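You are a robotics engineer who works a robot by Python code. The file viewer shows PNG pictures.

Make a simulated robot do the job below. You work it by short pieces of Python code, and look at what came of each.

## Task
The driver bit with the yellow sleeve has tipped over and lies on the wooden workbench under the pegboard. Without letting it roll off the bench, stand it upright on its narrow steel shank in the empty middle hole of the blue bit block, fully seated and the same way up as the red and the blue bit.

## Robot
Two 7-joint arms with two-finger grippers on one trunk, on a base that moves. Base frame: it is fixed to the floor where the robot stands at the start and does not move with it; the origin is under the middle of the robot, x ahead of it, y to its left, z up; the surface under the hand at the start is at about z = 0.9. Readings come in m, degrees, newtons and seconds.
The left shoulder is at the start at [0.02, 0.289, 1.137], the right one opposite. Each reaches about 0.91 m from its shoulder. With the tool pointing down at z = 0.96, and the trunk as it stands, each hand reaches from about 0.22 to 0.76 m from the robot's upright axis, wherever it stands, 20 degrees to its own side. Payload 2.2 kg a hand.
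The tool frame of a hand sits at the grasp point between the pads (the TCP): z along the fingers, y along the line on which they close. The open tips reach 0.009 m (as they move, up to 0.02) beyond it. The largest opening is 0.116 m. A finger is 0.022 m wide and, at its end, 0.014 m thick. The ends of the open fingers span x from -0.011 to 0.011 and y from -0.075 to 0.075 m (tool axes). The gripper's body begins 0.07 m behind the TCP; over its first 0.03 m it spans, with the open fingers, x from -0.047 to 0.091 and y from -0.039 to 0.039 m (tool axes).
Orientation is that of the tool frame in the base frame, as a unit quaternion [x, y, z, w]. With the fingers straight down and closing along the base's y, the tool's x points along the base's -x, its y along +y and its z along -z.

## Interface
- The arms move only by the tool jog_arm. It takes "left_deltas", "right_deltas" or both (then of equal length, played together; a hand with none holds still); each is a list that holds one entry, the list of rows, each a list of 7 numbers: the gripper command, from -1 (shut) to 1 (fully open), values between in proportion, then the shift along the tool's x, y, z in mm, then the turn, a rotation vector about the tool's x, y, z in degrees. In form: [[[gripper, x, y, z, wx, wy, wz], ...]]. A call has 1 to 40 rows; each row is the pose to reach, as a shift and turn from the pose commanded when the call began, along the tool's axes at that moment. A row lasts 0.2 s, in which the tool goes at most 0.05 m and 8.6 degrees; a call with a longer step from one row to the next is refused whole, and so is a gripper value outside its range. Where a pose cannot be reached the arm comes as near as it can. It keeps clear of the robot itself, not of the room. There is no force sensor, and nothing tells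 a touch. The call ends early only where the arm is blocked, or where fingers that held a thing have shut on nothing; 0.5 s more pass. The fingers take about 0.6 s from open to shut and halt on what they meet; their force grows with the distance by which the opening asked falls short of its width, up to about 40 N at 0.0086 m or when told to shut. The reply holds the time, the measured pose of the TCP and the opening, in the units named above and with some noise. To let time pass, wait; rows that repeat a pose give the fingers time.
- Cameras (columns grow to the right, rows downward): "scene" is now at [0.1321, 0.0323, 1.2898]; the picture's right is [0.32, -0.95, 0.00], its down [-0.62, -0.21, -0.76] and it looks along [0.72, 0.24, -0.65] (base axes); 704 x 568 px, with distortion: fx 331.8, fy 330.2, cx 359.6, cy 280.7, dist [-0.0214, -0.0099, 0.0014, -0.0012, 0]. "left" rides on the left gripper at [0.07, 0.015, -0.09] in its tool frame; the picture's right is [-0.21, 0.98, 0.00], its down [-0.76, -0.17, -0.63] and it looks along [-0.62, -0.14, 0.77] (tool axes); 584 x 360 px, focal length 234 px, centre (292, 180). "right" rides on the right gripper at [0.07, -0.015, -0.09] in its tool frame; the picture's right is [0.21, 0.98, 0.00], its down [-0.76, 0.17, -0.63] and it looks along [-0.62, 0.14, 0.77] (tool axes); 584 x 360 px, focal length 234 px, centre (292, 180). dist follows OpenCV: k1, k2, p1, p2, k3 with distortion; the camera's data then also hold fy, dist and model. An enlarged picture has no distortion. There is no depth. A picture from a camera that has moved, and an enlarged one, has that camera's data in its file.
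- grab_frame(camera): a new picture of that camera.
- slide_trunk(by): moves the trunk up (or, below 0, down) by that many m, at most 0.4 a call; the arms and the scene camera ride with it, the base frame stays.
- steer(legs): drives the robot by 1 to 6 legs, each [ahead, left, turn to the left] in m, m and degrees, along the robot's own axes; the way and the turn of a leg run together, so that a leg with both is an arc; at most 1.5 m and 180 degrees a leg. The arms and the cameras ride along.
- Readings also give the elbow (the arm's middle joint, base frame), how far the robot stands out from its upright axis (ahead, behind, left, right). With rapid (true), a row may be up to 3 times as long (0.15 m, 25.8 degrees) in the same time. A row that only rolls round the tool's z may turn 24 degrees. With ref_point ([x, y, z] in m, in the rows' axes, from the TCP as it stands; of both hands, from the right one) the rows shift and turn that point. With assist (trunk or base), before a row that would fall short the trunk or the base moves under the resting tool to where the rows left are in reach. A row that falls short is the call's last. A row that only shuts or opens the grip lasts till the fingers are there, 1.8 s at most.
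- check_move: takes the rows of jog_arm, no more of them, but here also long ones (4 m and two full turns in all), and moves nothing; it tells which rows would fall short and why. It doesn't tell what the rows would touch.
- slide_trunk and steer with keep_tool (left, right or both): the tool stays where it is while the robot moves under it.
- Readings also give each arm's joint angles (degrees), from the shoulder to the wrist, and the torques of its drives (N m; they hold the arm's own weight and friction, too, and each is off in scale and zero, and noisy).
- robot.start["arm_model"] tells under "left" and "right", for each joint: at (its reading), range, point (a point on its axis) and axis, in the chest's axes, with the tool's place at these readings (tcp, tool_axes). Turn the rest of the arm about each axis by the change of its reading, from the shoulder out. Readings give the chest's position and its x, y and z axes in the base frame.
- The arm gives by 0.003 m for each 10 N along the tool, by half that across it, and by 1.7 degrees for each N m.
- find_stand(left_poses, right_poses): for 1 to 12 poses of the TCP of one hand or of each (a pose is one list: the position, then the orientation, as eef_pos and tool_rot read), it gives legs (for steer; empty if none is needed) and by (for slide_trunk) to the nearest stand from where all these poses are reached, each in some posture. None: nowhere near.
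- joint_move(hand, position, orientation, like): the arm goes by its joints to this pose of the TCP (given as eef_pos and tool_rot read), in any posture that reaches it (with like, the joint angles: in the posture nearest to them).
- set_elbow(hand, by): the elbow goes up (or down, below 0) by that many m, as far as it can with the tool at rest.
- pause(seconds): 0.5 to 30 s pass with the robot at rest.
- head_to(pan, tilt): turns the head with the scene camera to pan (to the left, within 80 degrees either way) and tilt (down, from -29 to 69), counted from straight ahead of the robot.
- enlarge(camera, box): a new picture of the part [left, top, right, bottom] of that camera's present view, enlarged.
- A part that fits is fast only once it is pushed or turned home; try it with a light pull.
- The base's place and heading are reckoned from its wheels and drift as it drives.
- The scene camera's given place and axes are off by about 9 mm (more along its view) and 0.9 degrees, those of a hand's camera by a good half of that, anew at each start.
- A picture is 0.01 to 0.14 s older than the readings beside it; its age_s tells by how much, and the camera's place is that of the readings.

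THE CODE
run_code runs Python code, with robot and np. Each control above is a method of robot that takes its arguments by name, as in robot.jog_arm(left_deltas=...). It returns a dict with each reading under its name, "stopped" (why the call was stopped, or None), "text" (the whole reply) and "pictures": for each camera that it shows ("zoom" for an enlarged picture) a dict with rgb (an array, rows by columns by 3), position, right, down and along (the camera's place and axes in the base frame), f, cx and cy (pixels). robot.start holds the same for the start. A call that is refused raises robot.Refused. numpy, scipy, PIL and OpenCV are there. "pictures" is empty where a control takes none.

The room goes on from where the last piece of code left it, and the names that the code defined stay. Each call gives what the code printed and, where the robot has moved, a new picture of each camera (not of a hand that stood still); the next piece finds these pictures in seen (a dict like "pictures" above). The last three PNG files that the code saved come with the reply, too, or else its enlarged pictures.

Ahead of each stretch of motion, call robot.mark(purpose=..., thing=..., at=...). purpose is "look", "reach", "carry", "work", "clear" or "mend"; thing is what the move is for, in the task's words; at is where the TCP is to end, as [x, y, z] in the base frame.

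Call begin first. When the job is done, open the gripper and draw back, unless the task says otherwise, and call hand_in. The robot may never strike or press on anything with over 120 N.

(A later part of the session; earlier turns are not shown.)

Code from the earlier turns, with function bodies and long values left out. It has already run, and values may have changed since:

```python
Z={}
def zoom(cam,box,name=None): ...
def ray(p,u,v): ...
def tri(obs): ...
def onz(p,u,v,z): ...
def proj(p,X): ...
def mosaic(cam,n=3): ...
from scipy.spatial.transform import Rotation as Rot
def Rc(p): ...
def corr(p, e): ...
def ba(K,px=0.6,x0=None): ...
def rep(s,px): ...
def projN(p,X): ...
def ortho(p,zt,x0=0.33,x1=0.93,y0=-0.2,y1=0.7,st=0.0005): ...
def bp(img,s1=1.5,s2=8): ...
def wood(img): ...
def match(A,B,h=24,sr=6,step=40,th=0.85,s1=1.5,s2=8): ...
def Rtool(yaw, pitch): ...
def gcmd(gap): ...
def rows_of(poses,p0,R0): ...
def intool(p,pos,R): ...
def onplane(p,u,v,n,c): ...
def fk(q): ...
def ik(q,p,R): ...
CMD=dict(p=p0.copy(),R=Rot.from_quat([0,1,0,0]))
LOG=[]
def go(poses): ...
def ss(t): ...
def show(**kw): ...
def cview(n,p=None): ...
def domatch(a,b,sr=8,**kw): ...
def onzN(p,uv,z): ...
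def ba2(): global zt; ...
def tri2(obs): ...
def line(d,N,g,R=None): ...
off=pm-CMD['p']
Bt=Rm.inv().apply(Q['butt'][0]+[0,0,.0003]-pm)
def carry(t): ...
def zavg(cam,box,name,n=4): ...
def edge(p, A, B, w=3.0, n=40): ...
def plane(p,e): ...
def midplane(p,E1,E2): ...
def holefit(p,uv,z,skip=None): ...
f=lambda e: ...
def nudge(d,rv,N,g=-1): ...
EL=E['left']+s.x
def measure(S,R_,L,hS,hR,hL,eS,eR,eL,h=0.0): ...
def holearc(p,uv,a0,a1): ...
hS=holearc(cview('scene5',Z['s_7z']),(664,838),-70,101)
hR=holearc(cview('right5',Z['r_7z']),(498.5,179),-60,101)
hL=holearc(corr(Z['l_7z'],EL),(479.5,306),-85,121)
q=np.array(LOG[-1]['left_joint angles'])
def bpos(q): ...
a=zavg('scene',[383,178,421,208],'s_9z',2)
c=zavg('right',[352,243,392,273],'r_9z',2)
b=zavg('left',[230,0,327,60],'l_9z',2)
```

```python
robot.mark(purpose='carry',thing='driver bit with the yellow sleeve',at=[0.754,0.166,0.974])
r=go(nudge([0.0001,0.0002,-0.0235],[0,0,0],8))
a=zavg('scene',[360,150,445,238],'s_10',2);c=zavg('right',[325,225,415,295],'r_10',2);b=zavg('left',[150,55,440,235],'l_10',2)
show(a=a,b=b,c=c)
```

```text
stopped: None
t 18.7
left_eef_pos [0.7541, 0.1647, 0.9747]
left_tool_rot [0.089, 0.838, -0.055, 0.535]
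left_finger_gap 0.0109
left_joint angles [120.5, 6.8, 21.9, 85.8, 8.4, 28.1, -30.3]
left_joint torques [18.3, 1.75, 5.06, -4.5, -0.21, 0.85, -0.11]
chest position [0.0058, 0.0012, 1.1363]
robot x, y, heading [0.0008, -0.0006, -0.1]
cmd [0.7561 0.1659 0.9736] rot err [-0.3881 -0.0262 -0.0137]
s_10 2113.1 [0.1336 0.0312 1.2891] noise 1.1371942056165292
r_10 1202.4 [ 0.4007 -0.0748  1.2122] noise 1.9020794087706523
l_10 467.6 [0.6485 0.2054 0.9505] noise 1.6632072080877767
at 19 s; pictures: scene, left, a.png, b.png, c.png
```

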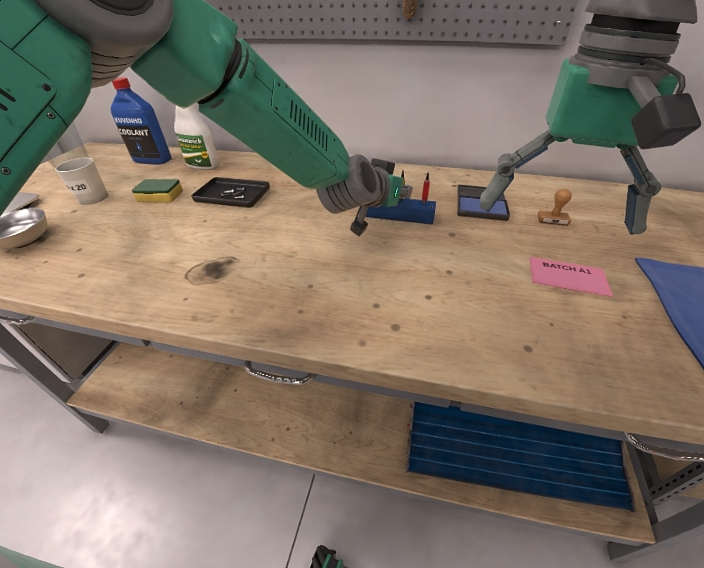

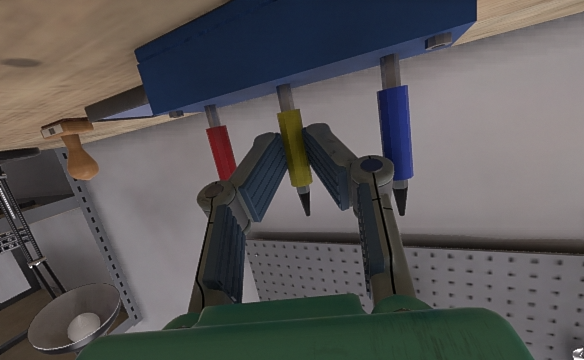

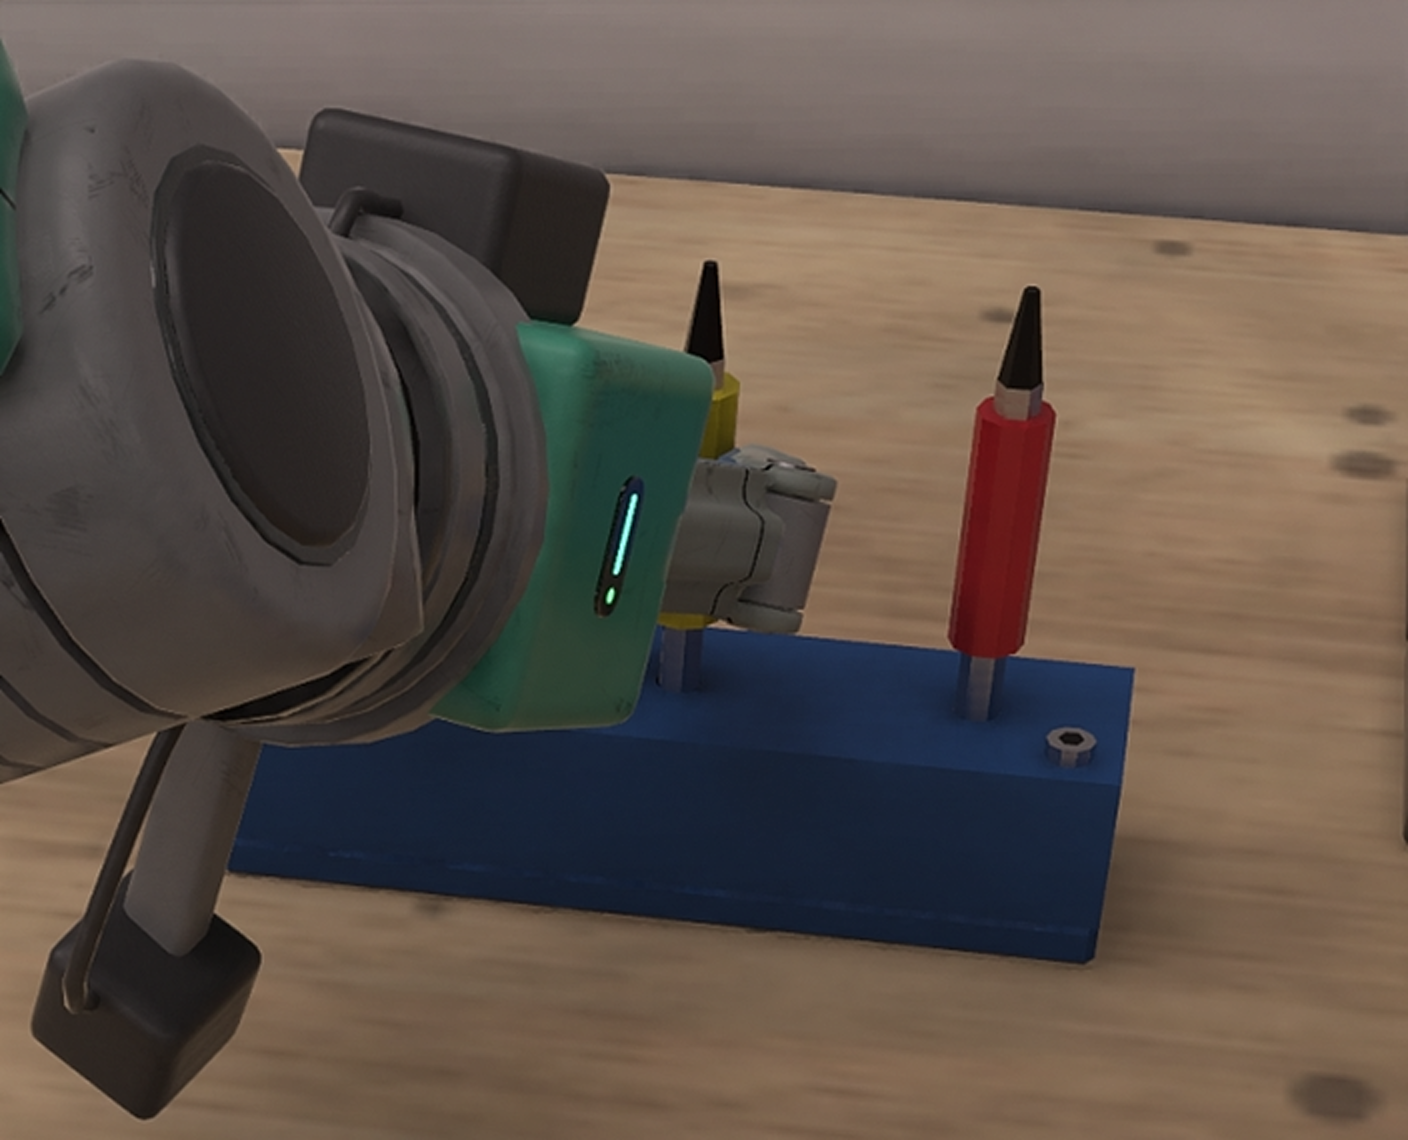

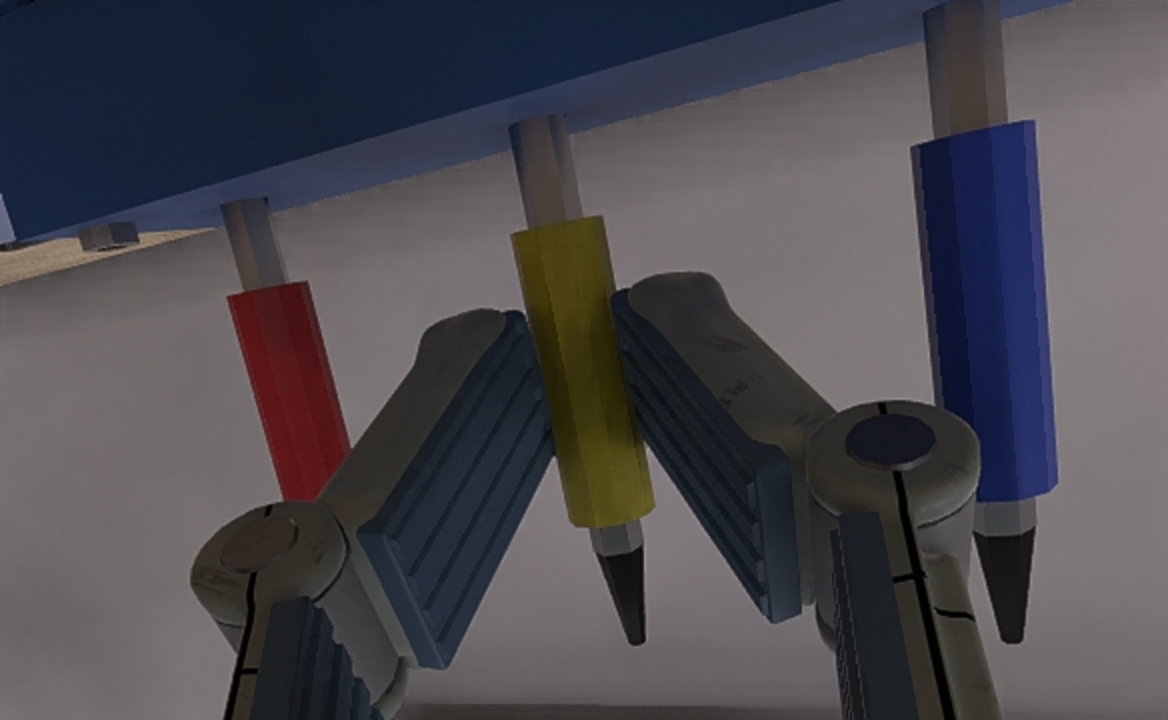

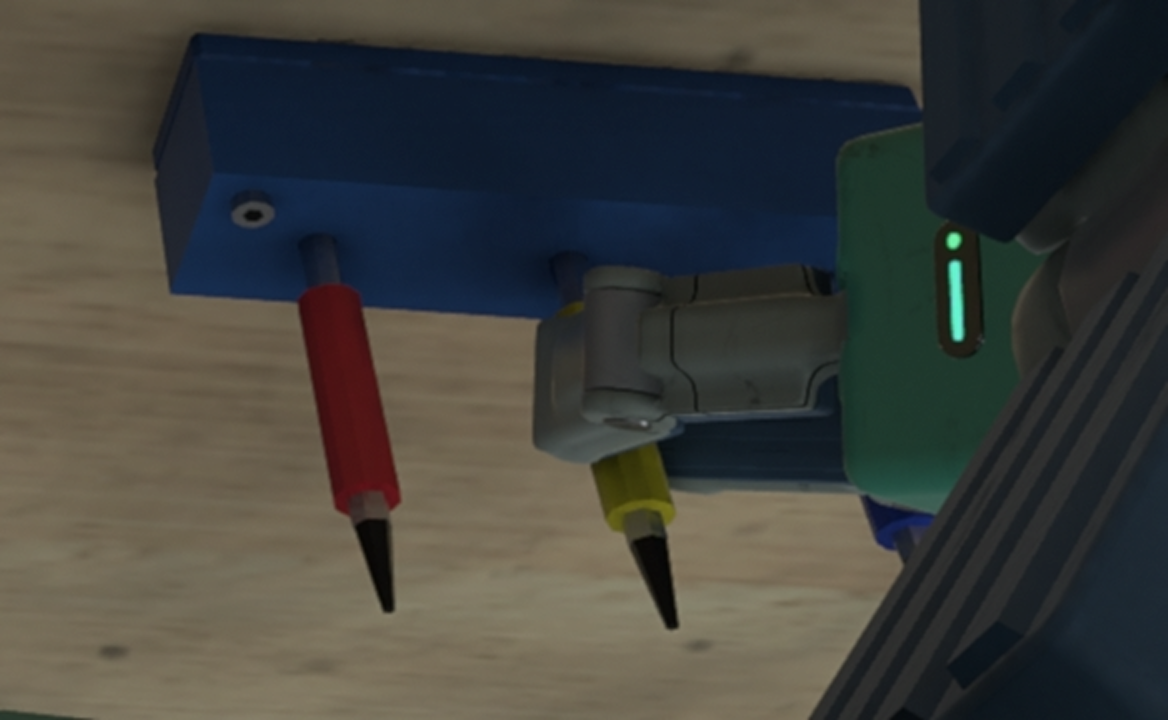

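```python
G=gcmd(0.025);p=CMD['p'].copy();R=CMD['R'];back=-R.apply([0,0,1])
c1=p+0.07*back;e=p+0.10*back+[0,0,0.05]
poses=[(G,p,R)]+[(G,(1-t)**2*p+2*t*(1-t)*c1+t*t*e,R) for t in [ss(i/10) for i in range(1,11)]]
print(robot.check_move(left_deltas=rows_of(poses,CMD['p'],CMD['R']))['text'])
robot.mark(purpose='clear',thing='driver bit with the yellow sleeve',at=[float(v) for v in e+off])
r=go(poses)
a=zavg('scene',[352,150,452,240],'s_11',2);c=zavg('right',[320,215,420,290],'r_11',2);b=zavg('left',[180,0,360,110],'l_11',1)
show(a=a,b=b,c=c)
```

```text
every row is in reach
stopped: None
t 21.7
left_eef_pos [0.6654, 0.1839, 1.0667]
left_tool_rot [0.091, 0.838, -0.053, 0.535]
left_finger_gap 0.0237
left_joint angles [140.6, 10.0, 19.5, 108.1, 12.2, 30.5, -30.3]
left_joint torques [16.27, 0.55, 4.52, -5.24, -0.12, 1.18, -0.22]
chest position [0.0049, 0.0013, 1.1362]
robot x, y, heading [0.0008, -0.0006, -0.1]
cmd [0.6673 0.1844 1.0659] rot err [-0.0733 -0.059  -0.0834]
s_11 2066.8 [0.1331 0.0315 1.2891] noise 1.1336484754231047
r_11 1122.3 [ 0.4008 -0.0746  1.2121] noise 2.777758105119681
l_11 758.6 [0.5604 0.223  1.0418] noise 0.0
at 22 s; pictures: scene, left, a.png, b.png, c.png
```

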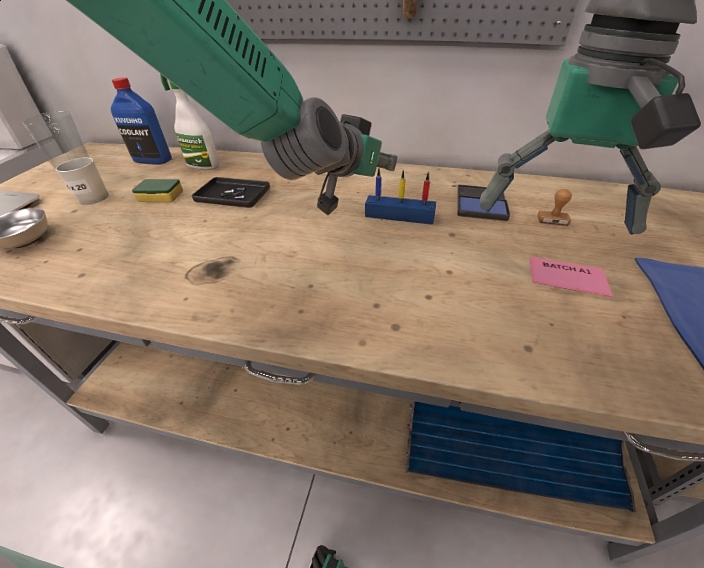

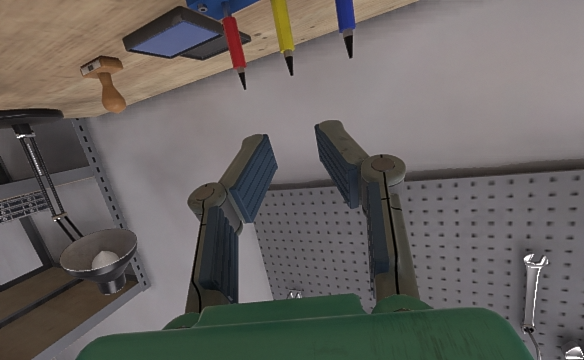

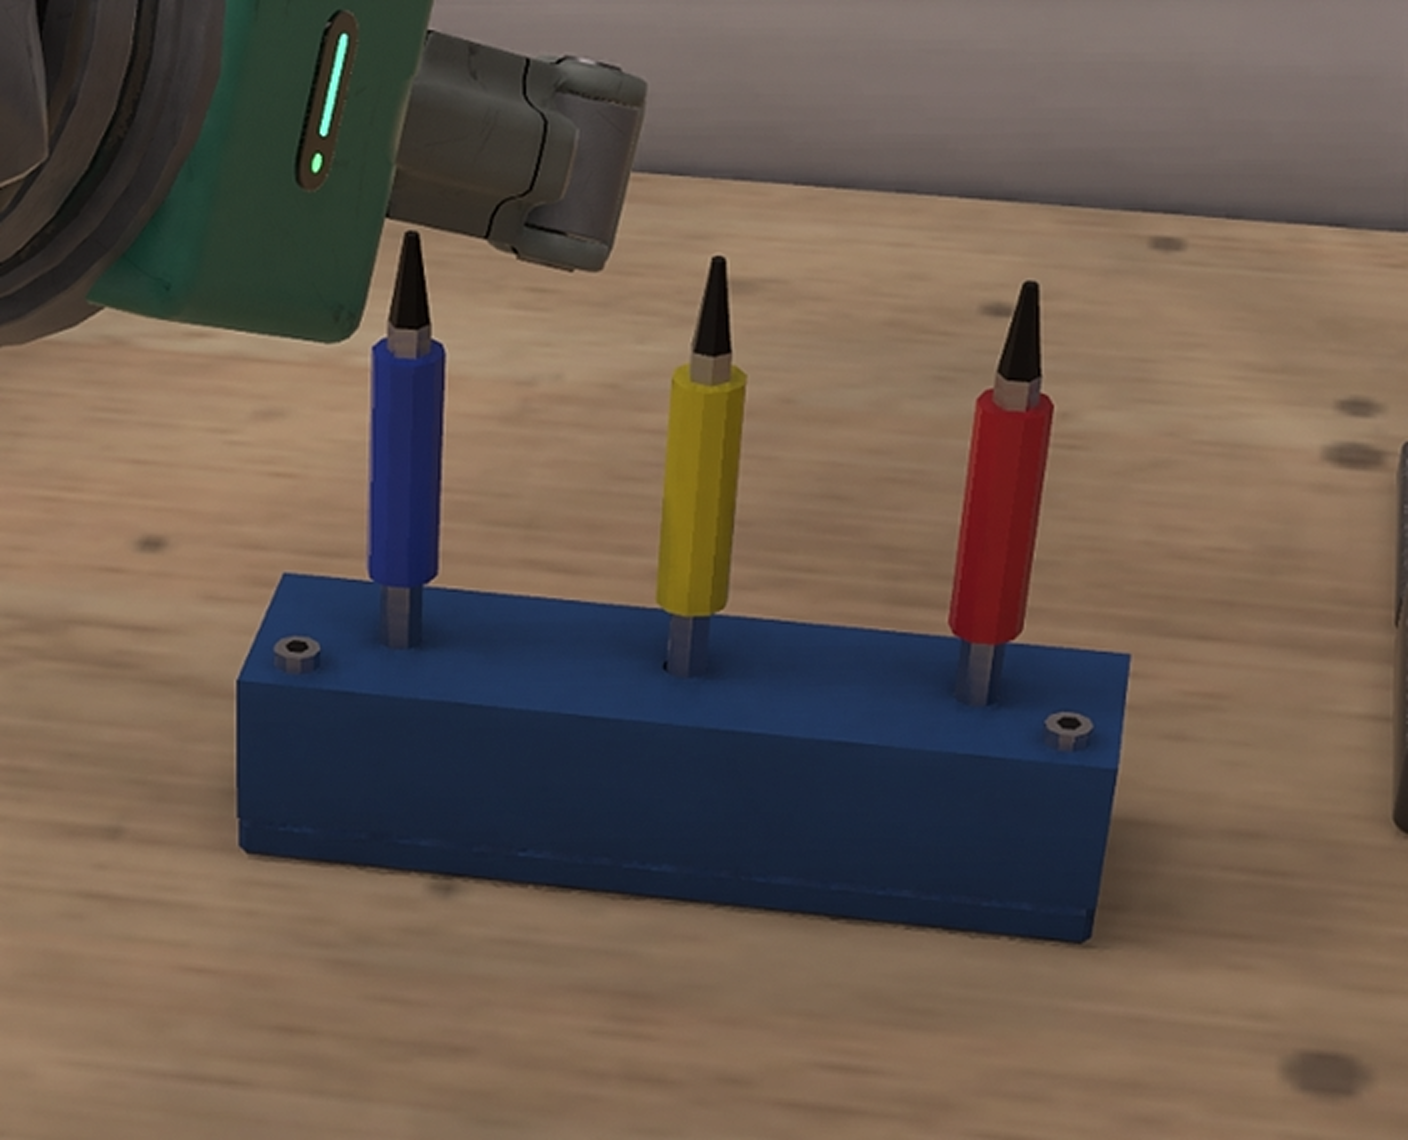

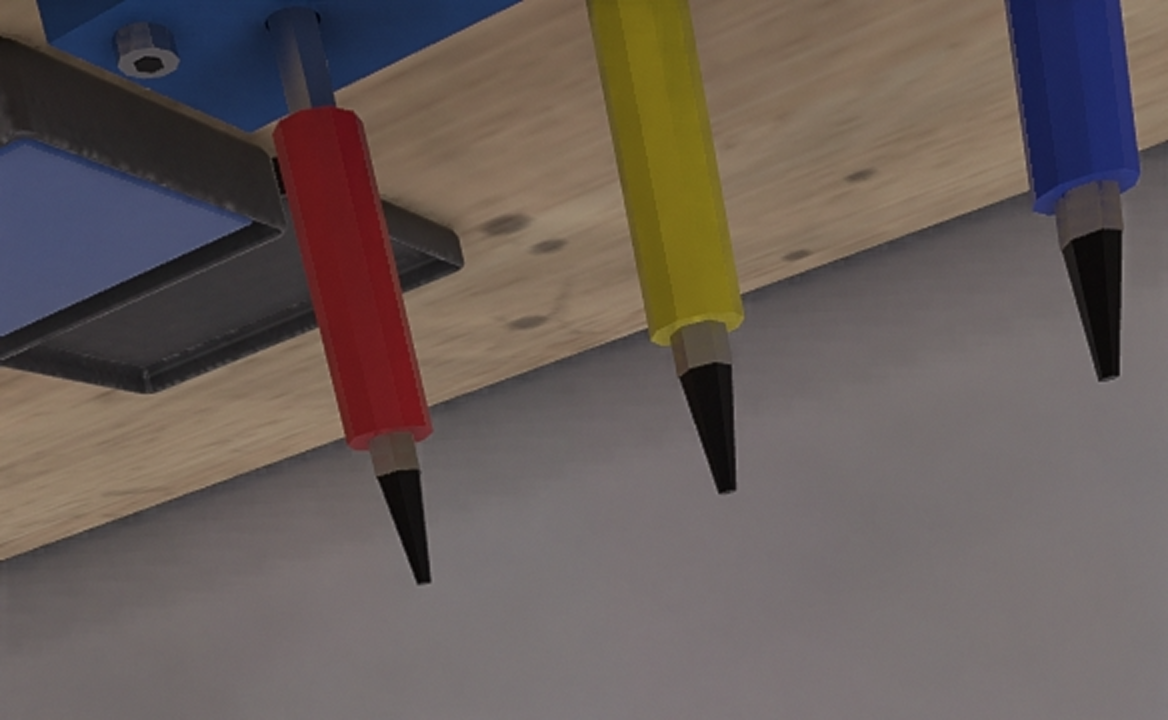

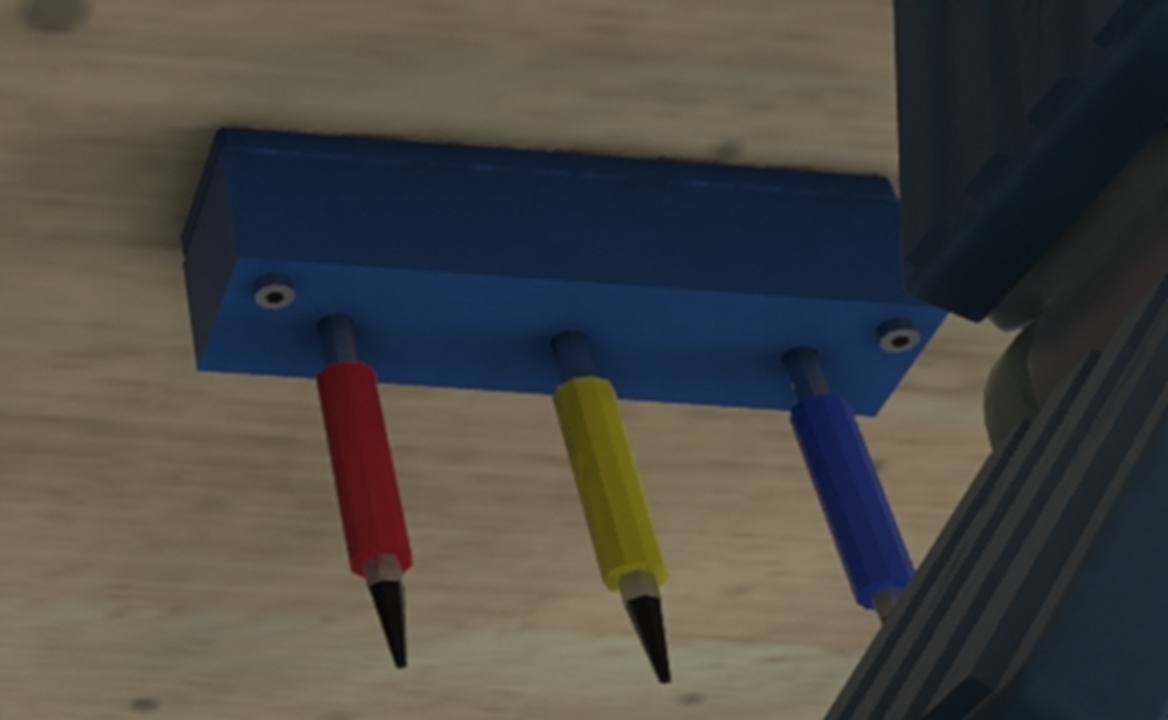

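Request:
hand_in()

```text
Handed in.
```

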